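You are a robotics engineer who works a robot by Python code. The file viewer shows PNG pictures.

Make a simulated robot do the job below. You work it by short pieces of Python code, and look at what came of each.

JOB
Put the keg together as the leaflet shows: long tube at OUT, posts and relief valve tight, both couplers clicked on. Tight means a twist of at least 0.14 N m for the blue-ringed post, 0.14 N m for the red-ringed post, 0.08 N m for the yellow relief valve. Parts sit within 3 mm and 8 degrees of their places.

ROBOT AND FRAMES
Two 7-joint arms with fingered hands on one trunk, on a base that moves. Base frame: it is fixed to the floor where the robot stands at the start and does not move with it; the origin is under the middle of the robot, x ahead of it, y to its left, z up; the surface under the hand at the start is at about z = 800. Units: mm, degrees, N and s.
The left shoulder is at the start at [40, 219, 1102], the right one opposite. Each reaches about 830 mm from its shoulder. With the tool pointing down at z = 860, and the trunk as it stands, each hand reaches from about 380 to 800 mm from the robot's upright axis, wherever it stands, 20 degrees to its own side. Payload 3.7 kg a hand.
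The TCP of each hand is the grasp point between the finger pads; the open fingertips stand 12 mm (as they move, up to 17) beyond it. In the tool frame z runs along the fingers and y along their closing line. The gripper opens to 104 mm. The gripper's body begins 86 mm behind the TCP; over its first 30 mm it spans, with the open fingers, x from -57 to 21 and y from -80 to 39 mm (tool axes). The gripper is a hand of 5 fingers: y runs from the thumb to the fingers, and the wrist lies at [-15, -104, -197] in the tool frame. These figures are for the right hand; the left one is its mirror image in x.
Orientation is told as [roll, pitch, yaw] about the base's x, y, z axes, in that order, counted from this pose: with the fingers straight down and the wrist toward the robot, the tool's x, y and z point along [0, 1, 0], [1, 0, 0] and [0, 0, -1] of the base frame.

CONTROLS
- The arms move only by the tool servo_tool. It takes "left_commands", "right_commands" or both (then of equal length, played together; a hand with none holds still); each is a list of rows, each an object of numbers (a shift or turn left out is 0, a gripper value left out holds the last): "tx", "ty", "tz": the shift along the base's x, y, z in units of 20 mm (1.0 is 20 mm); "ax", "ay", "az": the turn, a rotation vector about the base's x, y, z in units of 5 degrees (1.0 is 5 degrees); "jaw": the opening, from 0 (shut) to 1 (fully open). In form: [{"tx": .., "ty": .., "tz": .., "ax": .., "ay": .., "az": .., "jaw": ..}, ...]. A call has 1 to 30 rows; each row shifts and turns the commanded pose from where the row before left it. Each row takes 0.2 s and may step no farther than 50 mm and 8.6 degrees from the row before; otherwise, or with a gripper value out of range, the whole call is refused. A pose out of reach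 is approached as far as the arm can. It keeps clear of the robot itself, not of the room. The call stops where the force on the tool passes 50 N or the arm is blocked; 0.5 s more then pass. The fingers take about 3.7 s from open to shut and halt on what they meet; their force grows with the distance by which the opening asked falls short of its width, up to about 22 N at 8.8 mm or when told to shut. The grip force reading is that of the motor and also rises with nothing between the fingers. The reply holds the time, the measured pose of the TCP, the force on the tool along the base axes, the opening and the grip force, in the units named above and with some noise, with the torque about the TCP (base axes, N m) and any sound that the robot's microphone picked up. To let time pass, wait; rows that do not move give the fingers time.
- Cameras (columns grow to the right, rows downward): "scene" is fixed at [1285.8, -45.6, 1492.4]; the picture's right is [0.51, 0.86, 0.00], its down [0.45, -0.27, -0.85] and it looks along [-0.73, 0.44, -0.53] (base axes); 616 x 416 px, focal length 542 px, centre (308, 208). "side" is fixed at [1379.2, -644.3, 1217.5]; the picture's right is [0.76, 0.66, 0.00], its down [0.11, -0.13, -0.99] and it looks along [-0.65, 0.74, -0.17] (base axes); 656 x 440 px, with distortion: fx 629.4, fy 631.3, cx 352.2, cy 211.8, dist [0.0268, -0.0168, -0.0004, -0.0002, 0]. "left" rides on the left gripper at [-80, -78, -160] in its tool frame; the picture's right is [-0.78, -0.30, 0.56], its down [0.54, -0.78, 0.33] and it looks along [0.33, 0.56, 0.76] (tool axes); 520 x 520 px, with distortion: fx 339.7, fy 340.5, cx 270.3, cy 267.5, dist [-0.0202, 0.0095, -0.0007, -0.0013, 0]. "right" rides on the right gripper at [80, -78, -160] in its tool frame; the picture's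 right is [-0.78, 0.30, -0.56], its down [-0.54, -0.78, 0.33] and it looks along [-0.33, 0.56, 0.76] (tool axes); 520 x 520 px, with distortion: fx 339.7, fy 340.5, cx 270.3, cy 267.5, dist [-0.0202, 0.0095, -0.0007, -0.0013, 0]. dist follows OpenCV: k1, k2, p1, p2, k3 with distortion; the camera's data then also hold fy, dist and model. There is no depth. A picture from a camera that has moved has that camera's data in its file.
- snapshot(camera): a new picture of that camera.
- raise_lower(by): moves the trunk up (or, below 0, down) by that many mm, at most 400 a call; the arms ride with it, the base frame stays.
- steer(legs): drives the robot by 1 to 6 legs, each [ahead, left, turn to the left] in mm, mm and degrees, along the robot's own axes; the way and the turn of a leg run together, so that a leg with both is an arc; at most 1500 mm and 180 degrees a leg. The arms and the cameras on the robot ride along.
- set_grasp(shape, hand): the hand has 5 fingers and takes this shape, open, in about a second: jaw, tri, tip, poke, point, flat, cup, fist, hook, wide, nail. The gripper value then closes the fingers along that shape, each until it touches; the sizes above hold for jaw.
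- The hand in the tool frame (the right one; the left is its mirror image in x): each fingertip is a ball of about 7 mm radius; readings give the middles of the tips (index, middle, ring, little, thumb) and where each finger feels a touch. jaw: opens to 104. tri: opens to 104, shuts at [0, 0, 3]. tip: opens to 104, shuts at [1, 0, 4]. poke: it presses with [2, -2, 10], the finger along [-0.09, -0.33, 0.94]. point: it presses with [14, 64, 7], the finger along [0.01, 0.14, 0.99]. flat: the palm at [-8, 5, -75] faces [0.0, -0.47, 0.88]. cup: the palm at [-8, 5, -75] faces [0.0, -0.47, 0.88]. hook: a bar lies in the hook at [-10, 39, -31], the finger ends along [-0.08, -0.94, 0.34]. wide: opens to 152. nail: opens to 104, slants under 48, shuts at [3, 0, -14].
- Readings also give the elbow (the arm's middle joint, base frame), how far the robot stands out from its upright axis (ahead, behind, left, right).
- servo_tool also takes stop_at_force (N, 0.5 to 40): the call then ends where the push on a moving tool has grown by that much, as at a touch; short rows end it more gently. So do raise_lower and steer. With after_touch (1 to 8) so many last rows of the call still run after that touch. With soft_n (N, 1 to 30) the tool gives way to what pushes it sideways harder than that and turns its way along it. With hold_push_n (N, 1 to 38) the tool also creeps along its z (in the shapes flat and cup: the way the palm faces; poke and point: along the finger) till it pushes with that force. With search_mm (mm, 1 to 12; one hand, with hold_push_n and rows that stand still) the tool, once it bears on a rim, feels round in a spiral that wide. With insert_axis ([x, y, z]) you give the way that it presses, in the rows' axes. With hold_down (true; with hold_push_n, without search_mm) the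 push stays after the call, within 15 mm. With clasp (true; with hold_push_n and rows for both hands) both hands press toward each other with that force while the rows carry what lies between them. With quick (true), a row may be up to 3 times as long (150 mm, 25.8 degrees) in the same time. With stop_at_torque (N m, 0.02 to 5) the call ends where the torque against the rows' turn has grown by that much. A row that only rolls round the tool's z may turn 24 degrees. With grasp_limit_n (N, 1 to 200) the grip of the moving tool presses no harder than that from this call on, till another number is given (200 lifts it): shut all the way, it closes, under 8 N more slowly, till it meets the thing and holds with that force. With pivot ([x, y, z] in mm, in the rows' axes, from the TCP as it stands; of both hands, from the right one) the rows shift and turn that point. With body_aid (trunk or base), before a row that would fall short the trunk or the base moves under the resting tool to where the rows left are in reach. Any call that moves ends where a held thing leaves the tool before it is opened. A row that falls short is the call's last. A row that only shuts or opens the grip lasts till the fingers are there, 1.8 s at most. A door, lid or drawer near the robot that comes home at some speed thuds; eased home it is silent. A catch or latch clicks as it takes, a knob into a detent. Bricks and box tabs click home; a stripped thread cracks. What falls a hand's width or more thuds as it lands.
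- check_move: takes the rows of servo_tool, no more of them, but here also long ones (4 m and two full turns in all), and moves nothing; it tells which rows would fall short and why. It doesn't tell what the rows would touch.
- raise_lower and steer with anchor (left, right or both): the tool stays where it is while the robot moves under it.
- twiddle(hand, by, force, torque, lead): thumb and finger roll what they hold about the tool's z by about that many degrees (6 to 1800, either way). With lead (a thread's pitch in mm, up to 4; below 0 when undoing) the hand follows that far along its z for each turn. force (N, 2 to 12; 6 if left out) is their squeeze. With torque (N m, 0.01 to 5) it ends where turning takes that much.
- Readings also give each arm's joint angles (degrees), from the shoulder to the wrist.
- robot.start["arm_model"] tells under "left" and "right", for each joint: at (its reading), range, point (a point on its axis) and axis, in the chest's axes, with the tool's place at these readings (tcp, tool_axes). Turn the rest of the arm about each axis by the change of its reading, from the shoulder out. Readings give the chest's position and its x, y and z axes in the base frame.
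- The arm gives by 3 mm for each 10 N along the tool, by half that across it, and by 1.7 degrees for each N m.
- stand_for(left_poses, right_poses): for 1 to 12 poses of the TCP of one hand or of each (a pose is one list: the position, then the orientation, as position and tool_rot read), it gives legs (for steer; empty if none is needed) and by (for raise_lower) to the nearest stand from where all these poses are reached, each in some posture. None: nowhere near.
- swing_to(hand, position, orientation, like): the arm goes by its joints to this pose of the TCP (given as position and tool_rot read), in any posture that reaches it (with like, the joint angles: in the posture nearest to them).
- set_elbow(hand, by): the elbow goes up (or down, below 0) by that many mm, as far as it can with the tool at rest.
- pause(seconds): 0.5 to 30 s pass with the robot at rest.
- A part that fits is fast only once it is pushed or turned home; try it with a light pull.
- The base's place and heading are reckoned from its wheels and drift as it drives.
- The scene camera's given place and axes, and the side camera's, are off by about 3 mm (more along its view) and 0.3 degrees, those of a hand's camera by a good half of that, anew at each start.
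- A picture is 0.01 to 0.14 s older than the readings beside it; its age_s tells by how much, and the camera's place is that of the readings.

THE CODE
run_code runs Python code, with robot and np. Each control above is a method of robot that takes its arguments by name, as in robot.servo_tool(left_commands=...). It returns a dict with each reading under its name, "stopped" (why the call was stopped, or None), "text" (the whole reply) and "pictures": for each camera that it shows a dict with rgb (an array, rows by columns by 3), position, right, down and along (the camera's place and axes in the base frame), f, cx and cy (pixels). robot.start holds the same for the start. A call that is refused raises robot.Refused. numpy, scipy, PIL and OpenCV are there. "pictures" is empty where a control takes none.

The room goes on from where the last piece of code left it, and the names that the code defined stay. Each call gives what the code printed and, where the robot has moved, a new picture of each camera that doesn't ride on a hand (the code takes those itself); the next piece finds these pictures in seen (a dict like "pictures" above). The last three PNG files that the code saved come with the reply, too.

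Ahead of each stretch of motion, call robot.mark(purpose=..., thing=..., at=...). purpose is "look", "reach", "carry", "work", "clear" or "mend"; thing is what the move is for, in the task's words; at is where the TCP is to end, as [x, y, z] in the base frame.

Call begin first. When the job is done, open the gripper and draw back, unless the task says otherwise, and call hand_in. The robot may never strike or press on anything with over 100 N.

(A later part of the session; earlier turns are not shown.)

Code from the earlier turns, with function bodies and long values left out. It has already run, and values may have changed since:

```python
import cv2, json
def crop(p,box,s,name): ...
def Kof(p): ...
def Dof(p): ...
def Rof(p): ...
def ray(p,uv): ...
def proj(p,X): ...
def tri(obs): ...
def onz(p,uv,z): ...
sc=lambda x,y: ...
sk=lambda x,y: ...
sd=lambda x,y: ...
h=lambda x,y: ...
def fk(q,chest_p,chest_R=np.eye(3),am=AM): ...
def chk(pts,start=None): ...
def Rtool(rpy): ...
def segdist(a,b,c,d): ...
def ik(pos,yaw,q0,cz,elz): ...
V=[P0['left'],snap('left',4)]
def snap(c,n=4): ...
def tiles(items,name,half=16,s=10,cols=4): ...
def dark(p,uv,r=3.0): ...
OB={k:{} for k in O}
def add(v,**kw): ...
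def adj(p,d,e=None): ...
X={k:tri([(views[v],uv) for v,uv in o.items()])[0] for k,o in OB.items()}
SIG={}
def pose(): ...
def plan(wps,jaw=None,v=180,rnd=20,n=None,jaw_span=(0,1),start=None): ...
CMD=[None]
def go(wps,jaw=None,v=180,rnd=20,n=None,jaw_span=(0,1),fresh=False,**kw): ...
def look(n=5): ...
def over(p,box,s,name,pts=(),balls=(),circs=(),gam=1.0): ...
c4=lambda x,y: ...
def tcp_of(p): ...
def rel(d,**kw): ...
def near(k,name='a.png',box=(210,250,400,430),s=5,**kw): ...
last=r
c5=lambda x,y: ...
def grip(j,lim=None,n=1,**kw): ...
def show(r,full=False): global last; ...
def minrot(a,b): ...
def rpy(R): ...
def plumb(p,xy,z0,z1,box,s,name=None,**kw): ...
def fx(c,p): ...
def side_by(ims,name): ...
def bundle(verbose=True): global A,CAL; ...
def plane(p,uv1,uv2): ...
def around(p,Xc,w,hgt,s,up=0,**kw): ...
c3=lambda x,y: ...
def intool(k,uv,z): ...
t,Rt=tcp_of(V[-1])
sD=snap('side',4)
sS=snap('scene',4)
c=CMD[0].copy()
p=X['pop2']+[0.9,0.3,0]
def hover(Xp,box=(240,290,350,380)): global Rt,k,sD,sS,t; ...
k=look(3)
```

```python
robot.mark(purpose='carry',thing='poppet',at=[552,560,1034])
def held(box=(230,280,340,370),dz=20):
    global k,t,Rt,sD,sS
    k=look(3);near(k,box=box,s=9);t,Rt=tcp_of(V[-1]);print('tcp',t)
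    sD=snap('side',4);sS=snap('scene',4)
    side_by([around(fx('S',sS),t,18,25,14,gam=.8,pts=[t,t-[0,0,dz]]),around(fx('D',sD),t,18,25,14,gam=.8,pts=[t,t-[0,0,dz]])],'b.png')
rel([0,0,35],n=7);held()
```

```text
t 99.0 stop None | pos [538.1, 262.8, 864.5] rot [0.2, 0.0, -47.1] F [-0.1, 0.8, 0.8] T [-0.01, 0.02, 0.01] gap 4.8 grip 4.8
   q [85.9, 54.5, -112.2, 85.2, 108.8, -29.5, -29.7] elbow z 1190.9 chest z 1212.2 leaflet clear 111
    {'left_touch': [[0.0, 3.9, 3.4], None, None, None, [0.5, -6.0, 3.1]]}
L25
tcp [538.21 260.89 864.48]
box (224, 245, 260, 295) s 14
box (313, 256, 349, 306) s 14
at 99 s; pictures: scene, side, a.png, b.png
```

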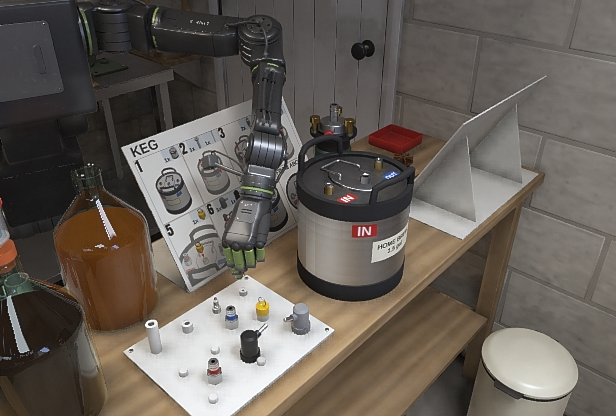

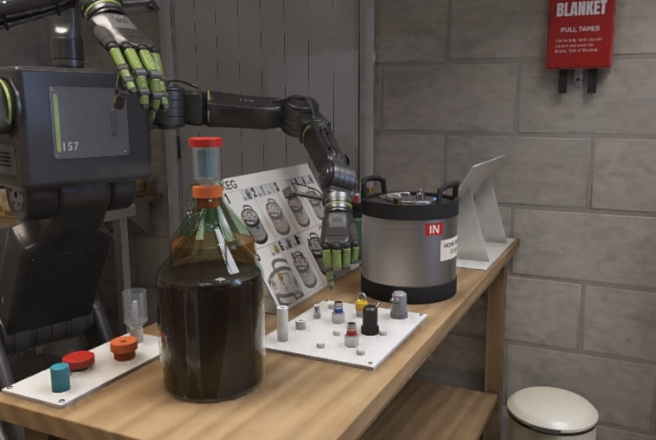

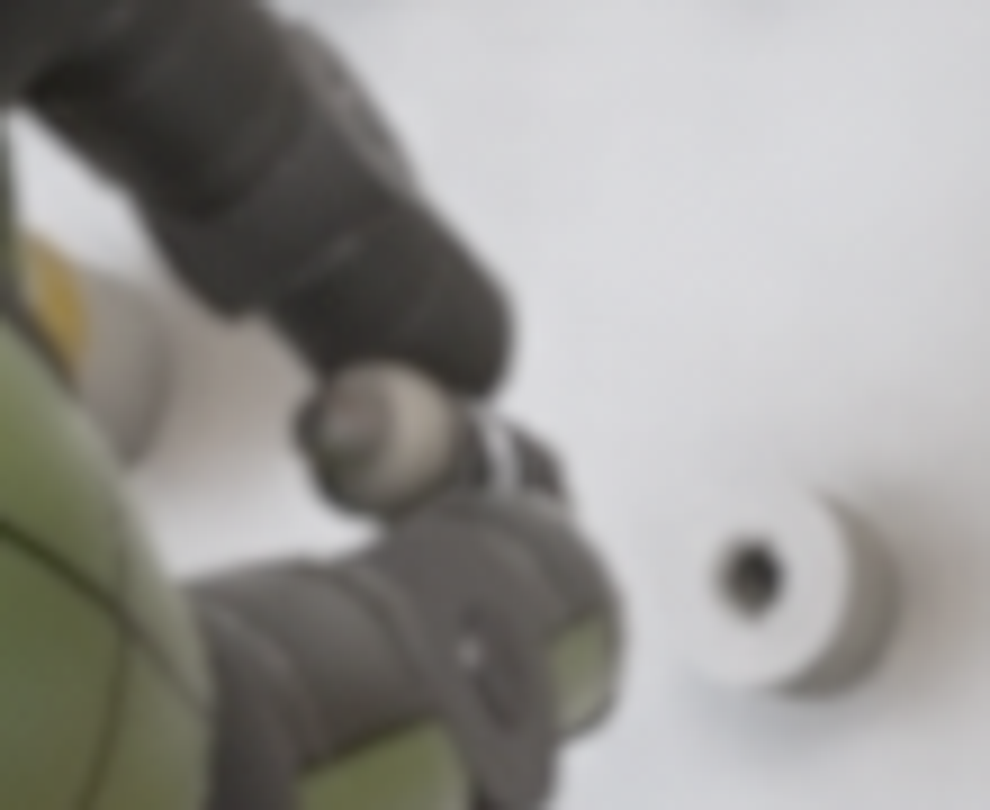

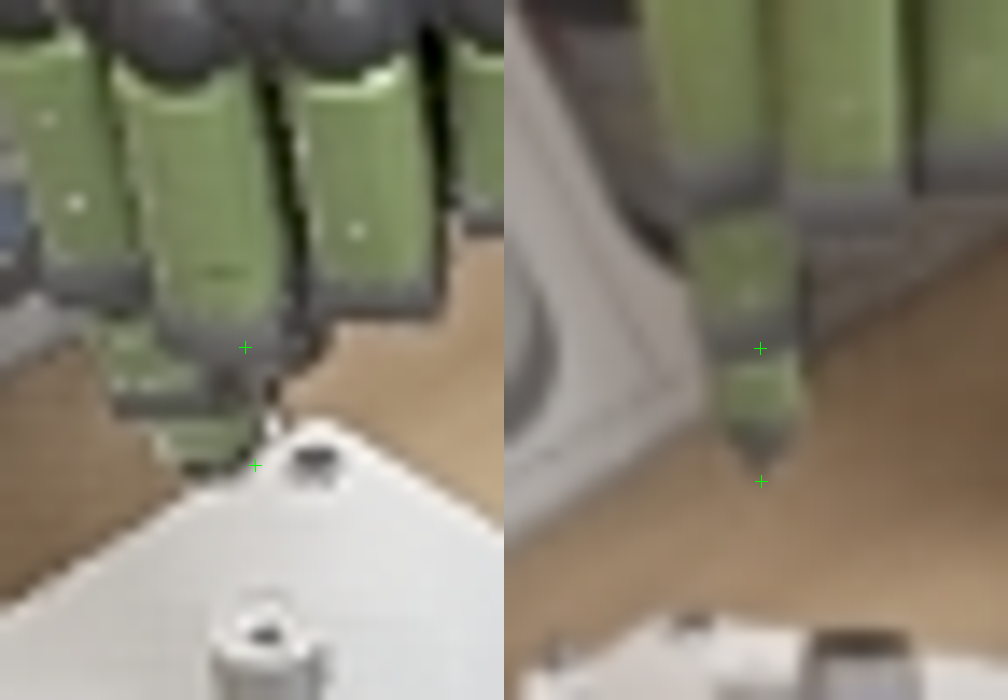

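```python
add('L25',h2=(313.3,343.9));add('S',h2=(224+265/14,245+635/14));add('L23',pop2=(266.1,327.1))
h2,res=tri([(A['L25'],OB['h2']['L25']),(A['S'],OB['h2']['S'])]);print(h2,res,intool('L25',(313.3,343.9),h2[2]))
c=CMD[0].copy()
go([(c[0]+3,c[1]+5,1085,-40),(552,540,1095,-15),(552.5,560.5,1052,-15)],v=140,rnd=50)
XO=np.array([551.9,560.5,1022.]);hover(XO)
```

```text
[539.07 260.28 816.12] [array([ 0.3, -0.4]), array([ 0.2, -0. ])] (array([539.18, 260.6 , 816.12]), array([ 0.39,  0.76, 48.37]))
t 105.0 stop None | pos [551.1, 560.7, 1052.7] rot [0.2, 0.2, -15.3] F [0.1, 0.8, -0.4] T [0.01, 0.01, 0.0] gap 5.2 grip 4.7
   q [105.0, 67.7, -106.4, 53.6, 116.2, -59.9, -35.5] elbow z 1244.9 chest z 1211.7 leaflet clear 177
    {'left_touch': [[-0.3, 4.1, 3.7], None, None, None, [0.6, -5.5, 2.9]]}
L26
tcp [ 552.67  559.76 1050.92] cmd [ 552.5  560.5 1052.     0.     0.   -15. ] box (240, 290, 350, 380)
box (363, 125, 399, 181) s 14
box (405, 155, 441, 211) s 14
at 105 s; pictures: scene, side, a.png, b.png
```

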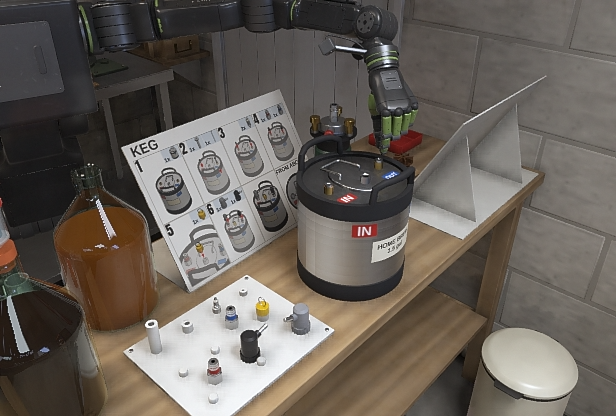

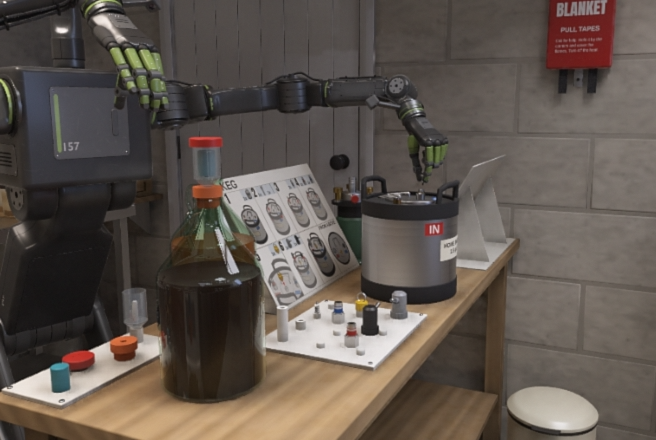

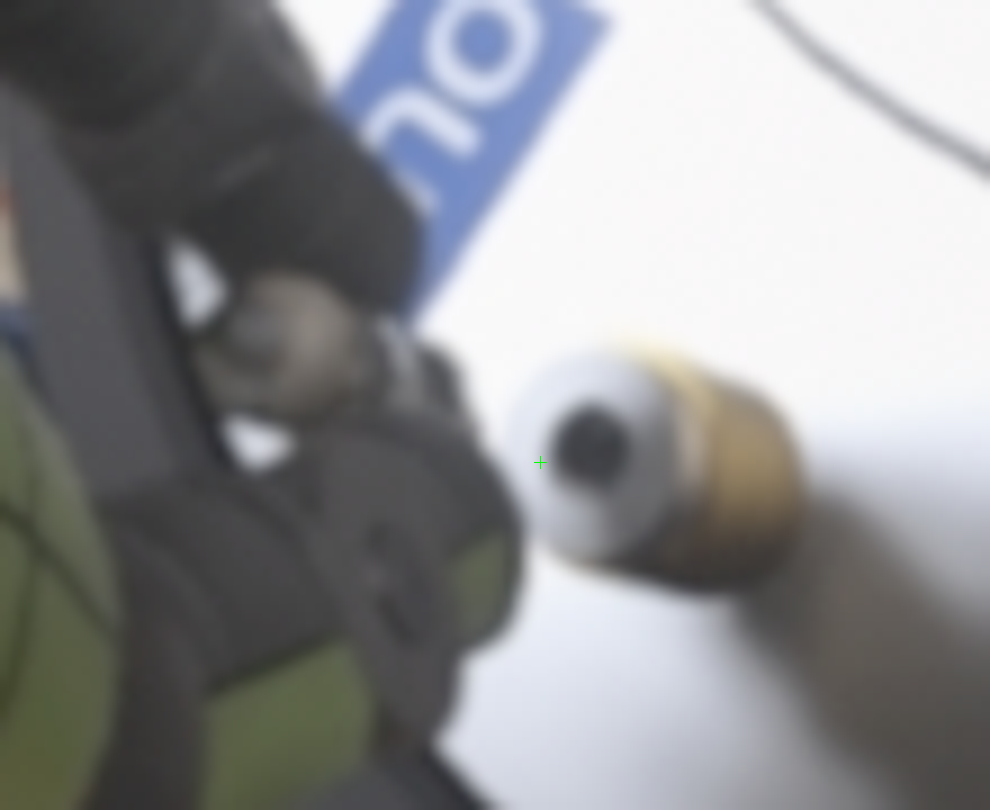

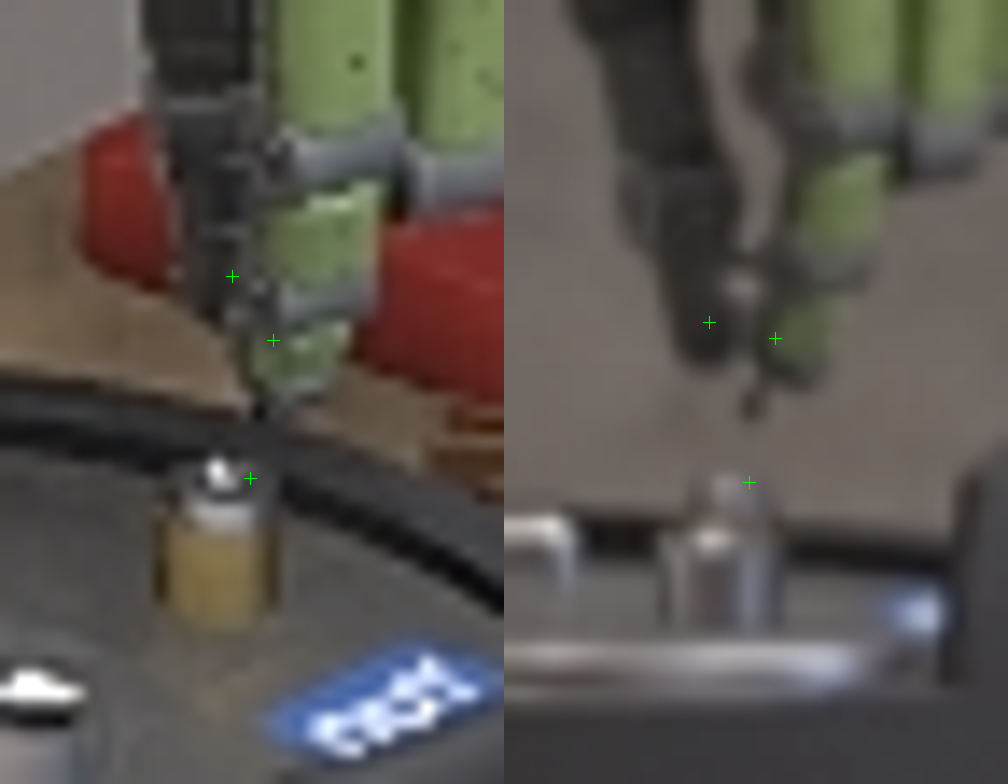

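```python
add('L26',OUTf=(240+590/9,290+445/9));add('S',OUTf=(363+222/14,125+478/14));add('D',OUTf=(405+(731-504)/14,155+481/14));add('L13',OUTf=c5(299,315))
SIG[('OUTf','L13')]=1
bundle(['OUTf','h2','pop2','pop1','IN2'])
print(intool('L26',OB['OUTf']['L26'],X['OUTf'][2]),intool('L25',OB['h2']['L25'],X['h2'][2]),intool('L23',OB['pop2']['L23'],X['pop2'][2]))
pin,res=tri([(A['S'],(363+259/14,125+417/14)),(A['D'],(405+(753-504)/14,155+415/14))]);print(pin,res)
```

```text
[ 1.04 -0.24 -0.34 -0.06  0.    0.05] {'L23': array([-0.24,  0.52, -0.18]), 'L25': array([-0.08, -0.32, -0.04]), 'L26': array([-0.09,  0.37,  0.06])}
pop1 [557.04 198.34 841.07] {'S': 0.2, 'D': 0.2, 'L0': 0.1, 'L2': 0.1, 'L1': 0.6, 'L14': 0.5, 'L15': 0.3, 'L16': 0.2}
pop2 [538.25 261.04 840.22] {'S': 0.2, 'D': 0.2, 'L0': 0.2, 'L1': 0.1, 'L14': 0.1, 'L22': 0.1, 'L23': 0.1}
IN2 [ 581.39  421.08 1020.06] {'L14': 0.1, 'S': 0.2, 'L19': 0.1}
h2 [538.73 260.27 817.22] {'L25': 0.1, 'S': 0.2}
OUTf [ 549.61  557.12 1023.4 ] {'L26': 0.1, 'S': 0.2, 'D': 0.1, 'L13': 1.1}
(array([ 549.69,  556.64, 1023.4 ]), array([-3.86, -2.  , 27.51])) (array([538.88, 260.68, 817.22]), array([ 0.22,  0.49, 47.27])) (array([538.7 , 260.43, 840.22]), array([ -0.74,  -0.17, -10.81]))
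[ 553.68  558.53 1034.29] [array([-0.2, -0.2]), array([0.2, 0.2])]
at 105 s; pictures: none, as the robot has not moved
```

```python
rel([-2.9,-3.0,-5],n=4)
hover(X['OUTf'])
```

```text
t 106.1 stop None | pos [549.2, 558.2, 1045.8] rot [0.3, 0.2, -15.2] F [0.2, 0.5, 0.5] T [0.0, 0.03, 0.01] gap 5.2 grip 4.9
   q [104.8, 68.7, -106.5, 55.7, 115.5, -58.8, -34.5] elbow z 1242.3 chest z 1211.7 leaflet clear 175
    {'left_touch': [[0.7, 4.1, 4.1], None, None, None, [-0.1, -6.4, 3.5]]}
L27
tcp [ 550.06  556.68 1045.19] cmd [ 549.6  557.5 1047.     0.     0.   -15. ] box (240, 290, 350, 380)
box (361, 125, 397, 181) s 14
box (403, 155, 439, 211) s 14
at 106 s; pictures: scene, side, a.png, b.png
```

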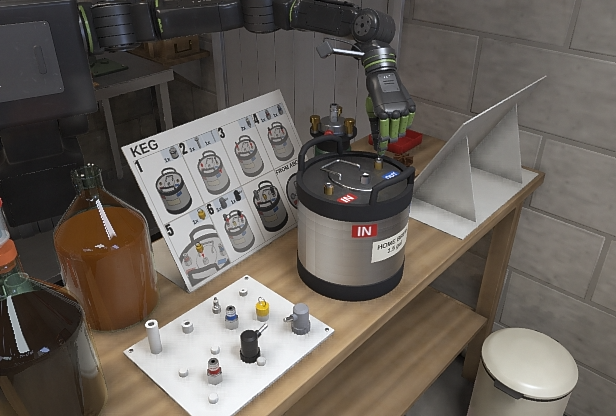

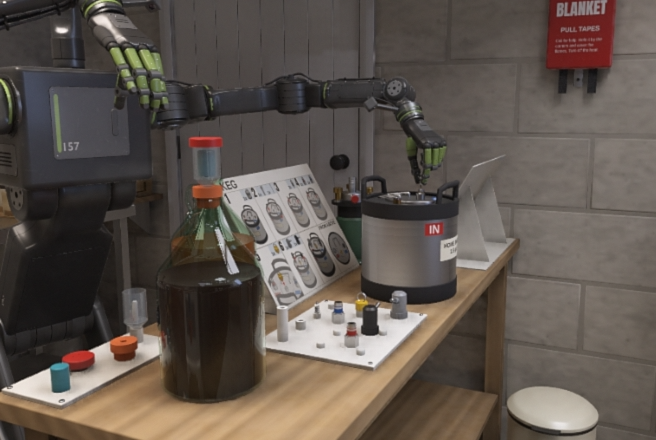

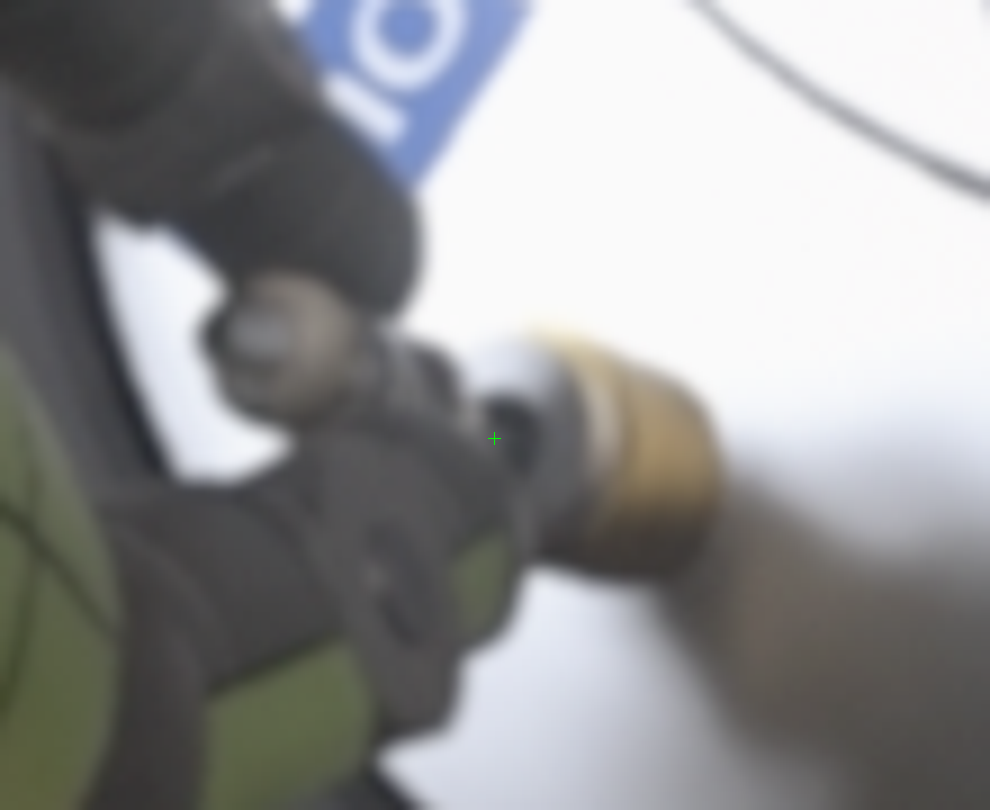

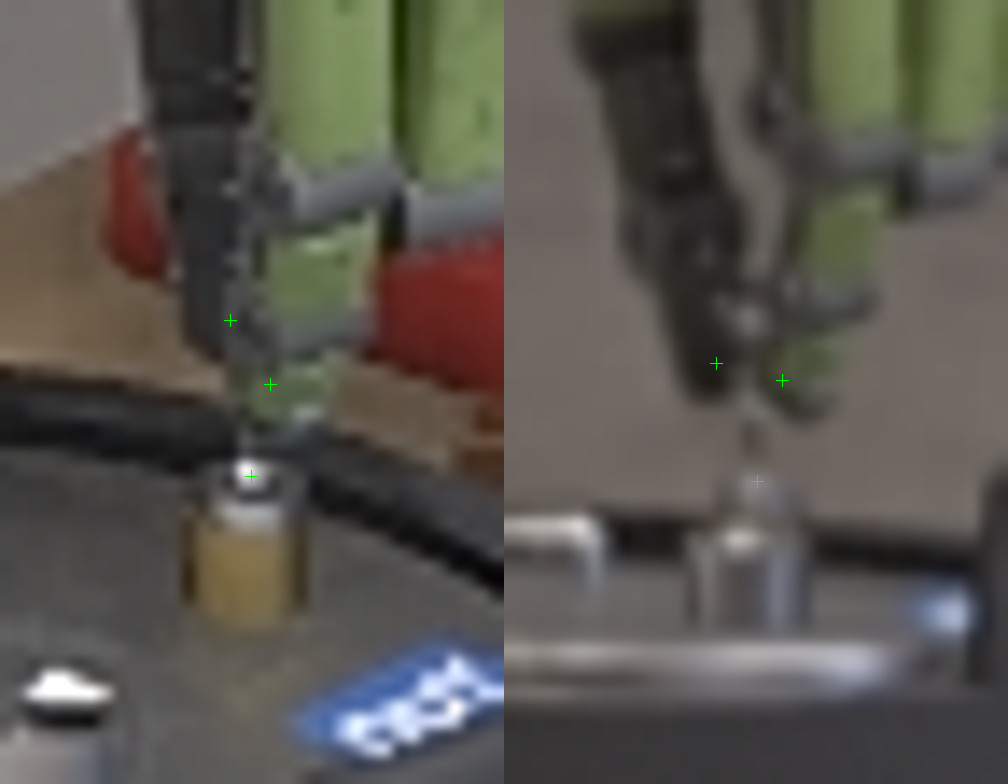

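```python
rel([0.1,0.1,-11],n=10,stop_at_force=1.8)
hover(X['OUTf'])
```

```text
t 108.4 stop None | pos [548.0, 557.5, 1035.7] rot [0.3, 0.2, -15.2] F [0.0, -0.2, -0.2] T [0.0, 0.0, -0.02] gap 5.2 grip 4.4
   q [103.3, 69.1, -106.3, 56.3, 115.8, -57.4, -34.7] elbow z 1233.6 chest z 1211.7 leaflet clear 170
    {'left_touch': [[-0.1, 3.6, 3.9], None, None, None, [0.1, -5.6, 2.5]]}
L28
tcp [ 549.46  557.83 1035.  ] cmd [ 549.7  557.6 1036.     0.     0.   -15. ] box (240, 290, 350, 380)
box (361, 125, 397, 181) s 14
box (403, 155, 439, 211) s 14
at 108 s; pictures: scene, side, a.png, b.png
```

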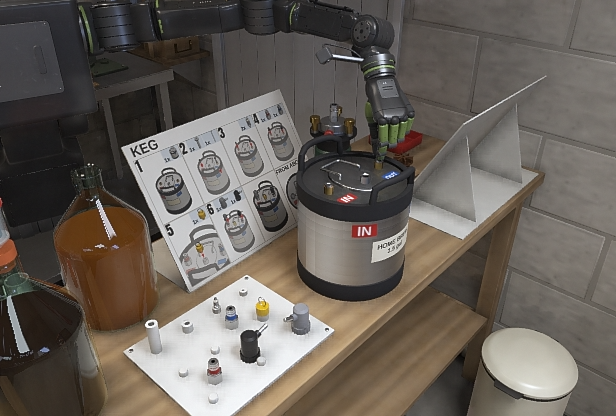

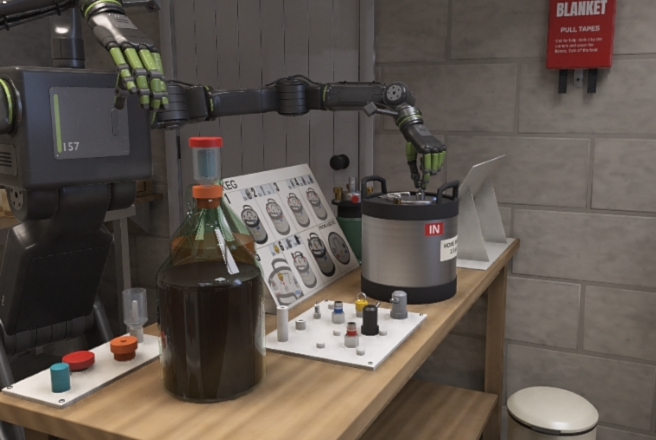

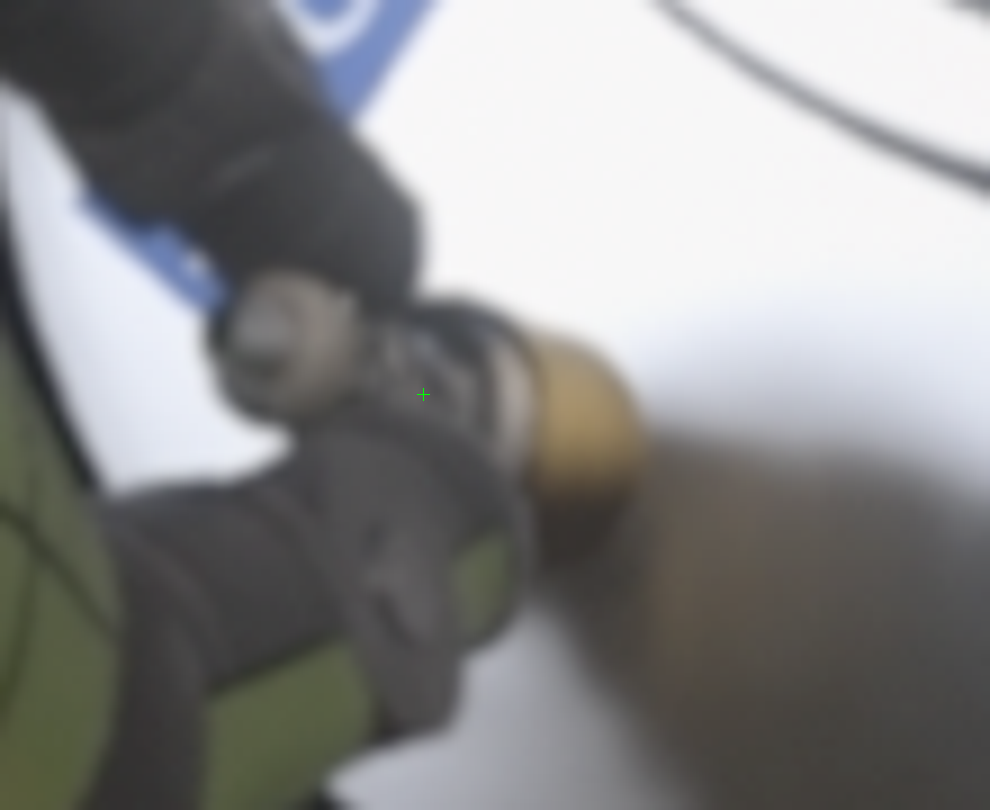

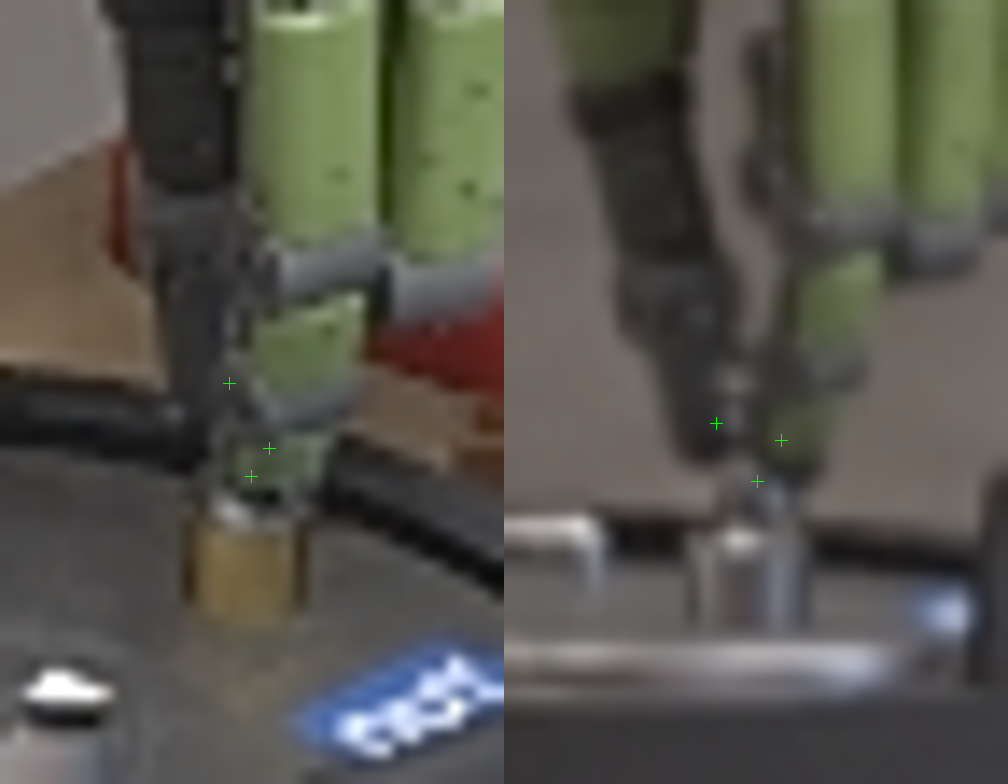

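```python
robot.mark(purpose='clear',thing='poppet',at=[550,557,1036])
grip(0.2,n=2)
hover(X['OUTf']+[0,0,23])
```

```text
t 109.9 stop None | pos [547.7, 557.6, 1035.6] rot [0.3, 0.2, -15.2] F [0.3, -0.8, 0.5] T [-0.02, 0.0, -0.01] gap 21.4 grip 0.0
   q [103.2, 69.1, -106.3, 56.3, 115.8, -57.4, -34.7] elbow z 1233.6 chest z 1211.7 leaflet clear 170
    {'left_mean force': [0.13, 0.07, 0.21]}
   tips [[0.4, 18.0, 3.9], [8.9, -6.8, -49.5], [-0.3, -17.2, 3.5]]
L29
tcp [ 549.17  557.91 1034.83] cmd [ 549.7  557.6 1036.     0.     0.   -15. ] box (240, 290, 350, 380)
box (362, 114, 398, 170) s 14
box (403, 146, 439, 202) s 14
at 110 s; pictures: scene, side, a.png, b.png
```

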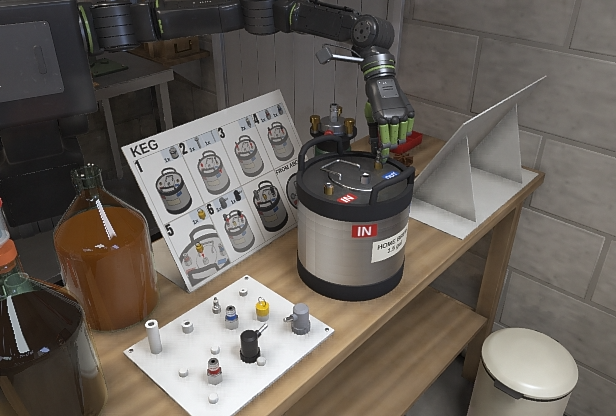

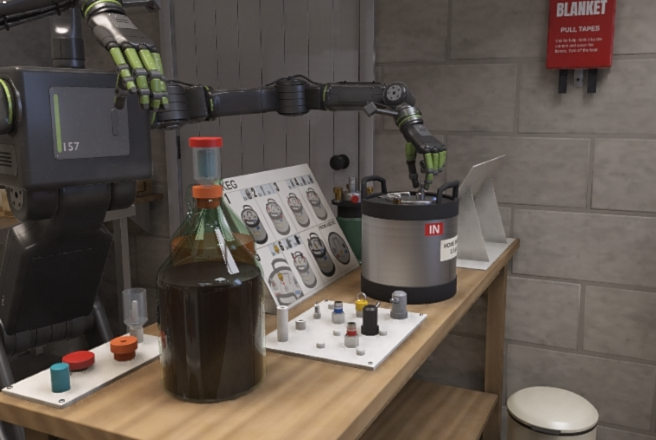

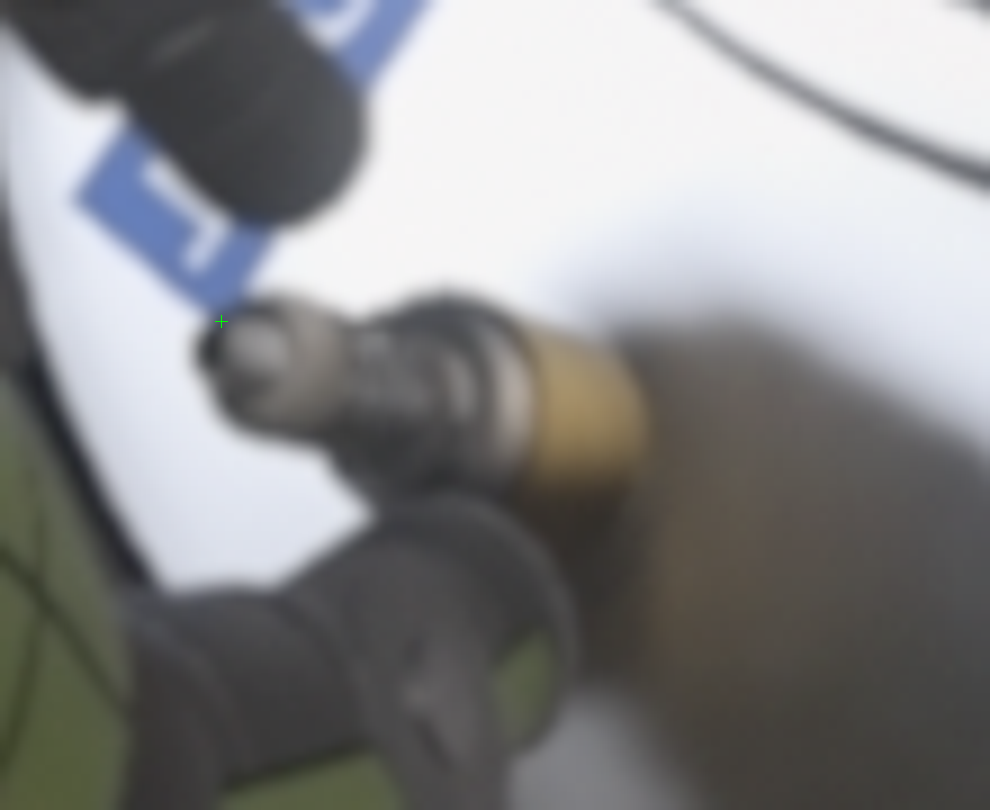

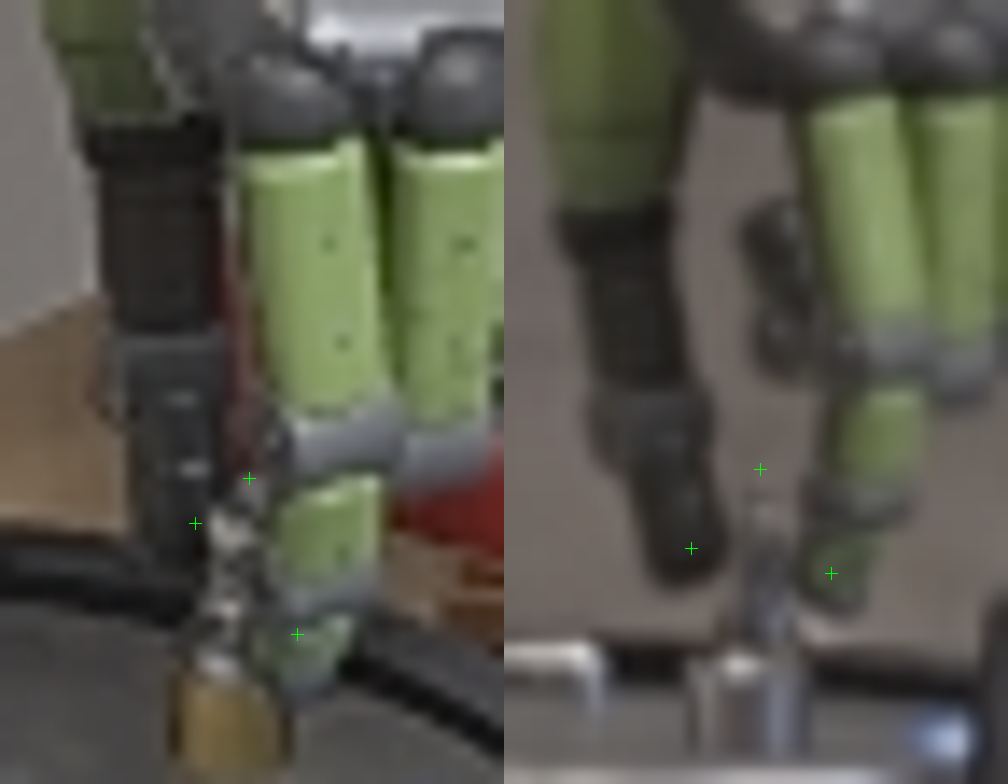

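```python
c=CMD[0].copy();p=X['pop1']+[1.1,0.6,0]
robot.mark(purpose='reach',thing='second poppet',at=[p[0],p[1],829.5])
go([(c[0],c[1],1110,-15),(560,250,1090,-45),(p[0],p[1],940,-46),(p[0],p[1],860,-46)],v=170,rnd=40)
hover(X['pop1'])
```

```text
t 116.3 stop None | pos [558.0, 198.9, 859.3] rot [0.3, 0.0, -45.9] F [0.9, -0.7, 0.0] T [0.04, 0.05, 0.02] gap 21.0 grip 0.0
   q [86.9, 45.1, -114.8, 83.6, 100.0, -26.3, -14.2] elbow z 1193.0 chest z 1211.6 leaflet clear 121
L30
tcp [556.67 198.59 859.33] cmd [558.14 198.94 860.     0.     0.   -46.  ] box (240, 290, 350, 380)
box (197, 263, 233, 319) s 14
box (299, 268, 335, 324) s 14
at 116 s; pictures: scene, side, a.png, b.png
```

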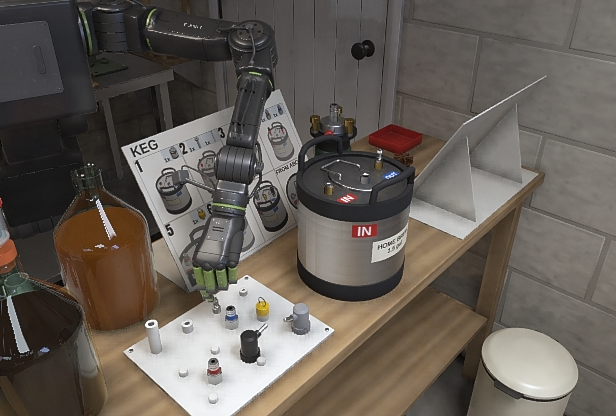

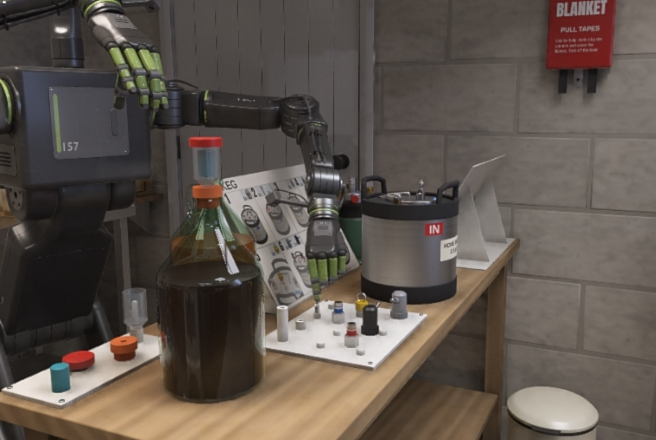

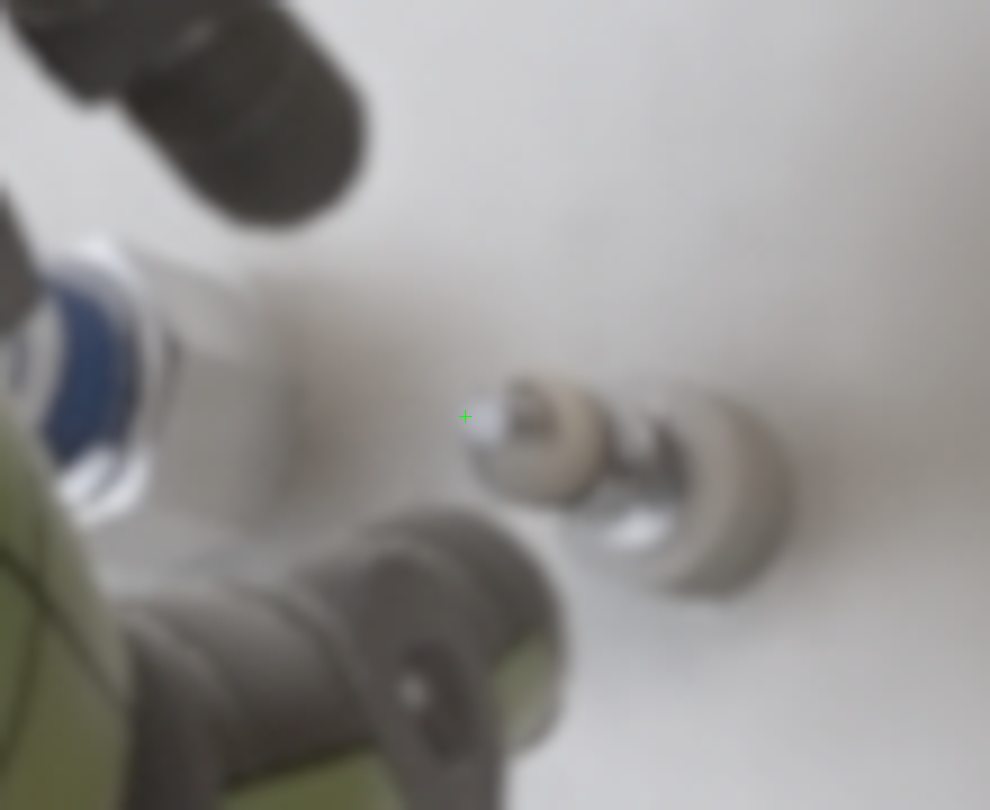

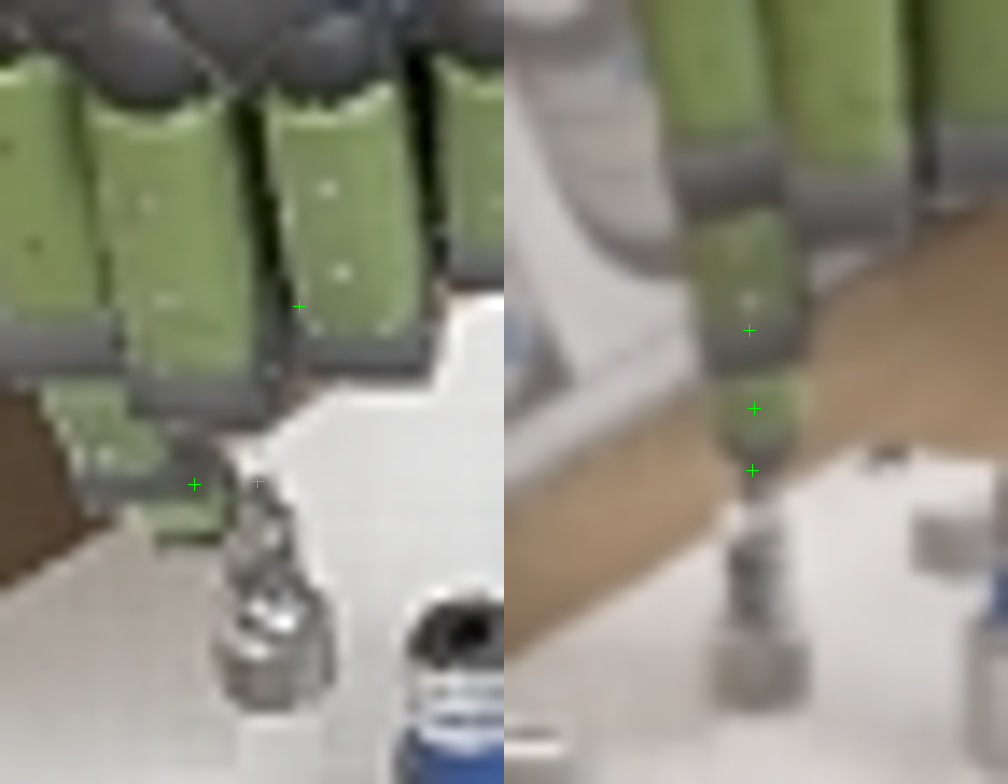

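```python
rel([0,0,-30.5],n=6,stop_at_force=4)
k=look(3);im1=over(A[k],(250,300,315,360),8,None,gam=.7)
im0=over(A['L23'],(250,300,315,360),8,None,gam=.7)
g=lambda p,b:cv2.resize(cv2.cvtColor(p['rgb'][b[1]:b[3],b[0]:b[2]],cv2.COLOR_RGB2GRAY),None,fx=5,fy=5,interpolation=cv2.INTER_CUBIC)
m=cv2.matchTemplate(g(V[-1],(252,309,317,356)),g(V[23],(260,317,309,348)),cv2.TM_CCOEFF_NORMED);_,mx,_,loc=cv2.minMaxLoc(m);dv=np.array(loc)/5-8;print(mx,dv)
if np.linalg.norm(dv)<2 and not last['stopped']:
    grip(0.0,4.5,n=2)
k=look(3);side_by([im0,im1,over(A[k],(250,300,315,360),8,None,gam=.7)],'a.png')
```

```text
t 118.3 stop None | pos [556.6, 199.7, 828.4] rot [0.3, 0.0, -45.9] F [0.6, 1.2, 0.2] T [-0.01, 0.02, -0.02] gap 21.0 grip 0.0
   q [82.4, 43.8, -113.7, 80.4, 100.2, -24.1, -16.6] elbow z 1173.7 chest z 1211.6 leaflet clear 105
L31
0.8157063722610474 [ 0.4 -0.6]
t 120.2 stop None | pos [556.7, 199.4, 828.7] rot [0.3, -0.1, -45.9] F [0.6, -0.5, 1.2] T [0.03, -0.02, 0.06] gap 2.1 grip 4.8
   q [82.4, 43.7, -113.7, 80.4, 100.2, -24.1, -16.6] elbow z 1173.7 chest z 1211.6 leaflet clear 105
    {'left_mean force': [0.03, 0.09, 0.49], 'left_touch': [[-1.2, 3.4, 4.5], None, None, None, [-0.8, -5.8, 2.6]]}
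   tips [[-0.8, 7.8, 4.8], [8.8, -3.2, -55.2], [0.0, -12.4, 2.9]]
L32
at 120 s; pictures: scene, side, a.png
```

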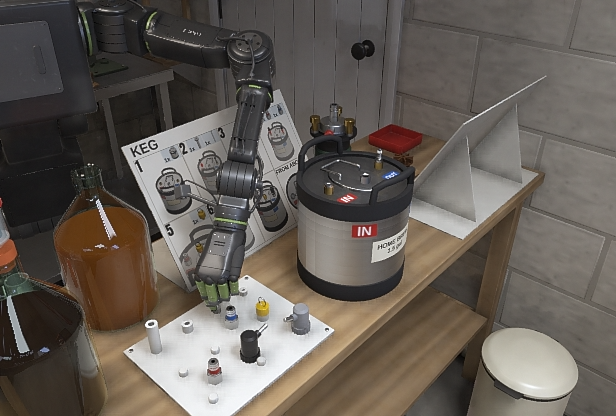

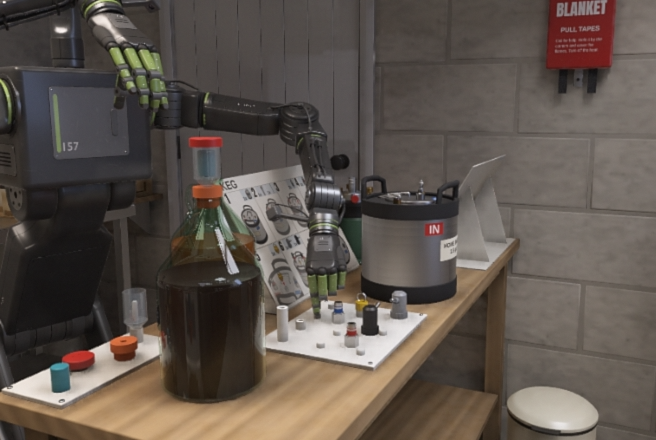

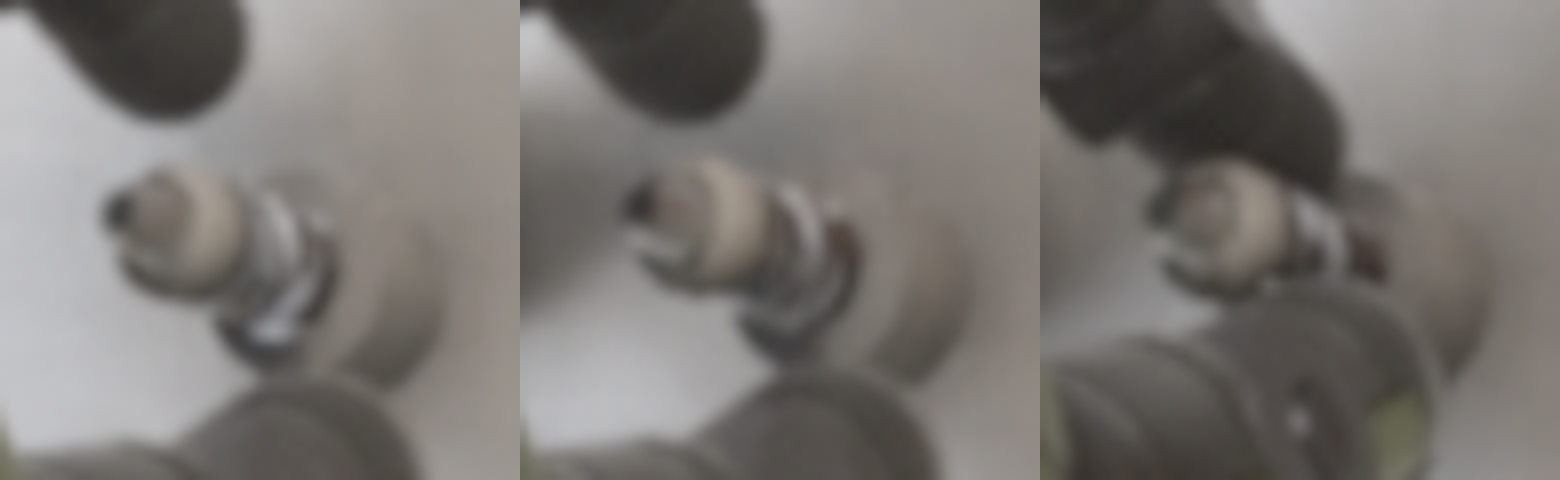

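```python
robot.mark(purpose='carry',thing='second poppet',at=[582,421.3,1036])
rel([0,0,25],n=5)
tc=last.get('left_touch');assert tc and tc[0] and tc[4] and abs(tc[0][0])<3
c=CMD[0].copy()
go([(c[0]+3,c[1]+5,1080,-40),(582,400,1090,-15),(582.2,421.5,1050,-15)],v=140,rnd=50)
XI=np.array([581.6,421.1,1023.4]);hover(XI)
```

```text
t 121.7 stop None | pos [557.0, 199.1, 853.8] rot [0.3, 0.0, -45.9] F [-0.3, 0.3, 0.3] T [0.0, -0.01, 0.02] gap 2.1 grip 4.6
   q [86.5, 44.9, -115.2, 83.1, 100.3, -25.6, -14.6] elbow z 1189.7 chest z 1211.3 leaflet clear 119
    {'left_touch': [[-0.7, 2.4, 5.0], None, None, None, [-1.1, -6.2, 3.7]]}
t 127.5 stop None | pos [581.8, 422.0, 1049.1] rot [0.3, 0.3, -15.0] F [0.4, -0.3, 0.1] T [0.01, 0.01, -0.02] gap 3.0 grip 4.7
   q [110.9, 63.3, -114.4, 76.2, 103.2, -50.2, -5.7] elbow z 1262.9 chest z 1212.2 leaflet clear 194
    {'left_touch': [[-0.7, 3.7, 4.0], None, None, None, [-1.2, -7.3, 2.9]]}
L33
tcp [ 582.11  421.78 1049.21] cmd [ 582.2  421.5 1050.     0.     0.   -15. ] box (240, 290, 350, 380)
box (311, 150, 347, 206) s 14
box (379, 163, 415, 219) s 14
at 128 s; pictures: scene, side, a.png, b.png
```

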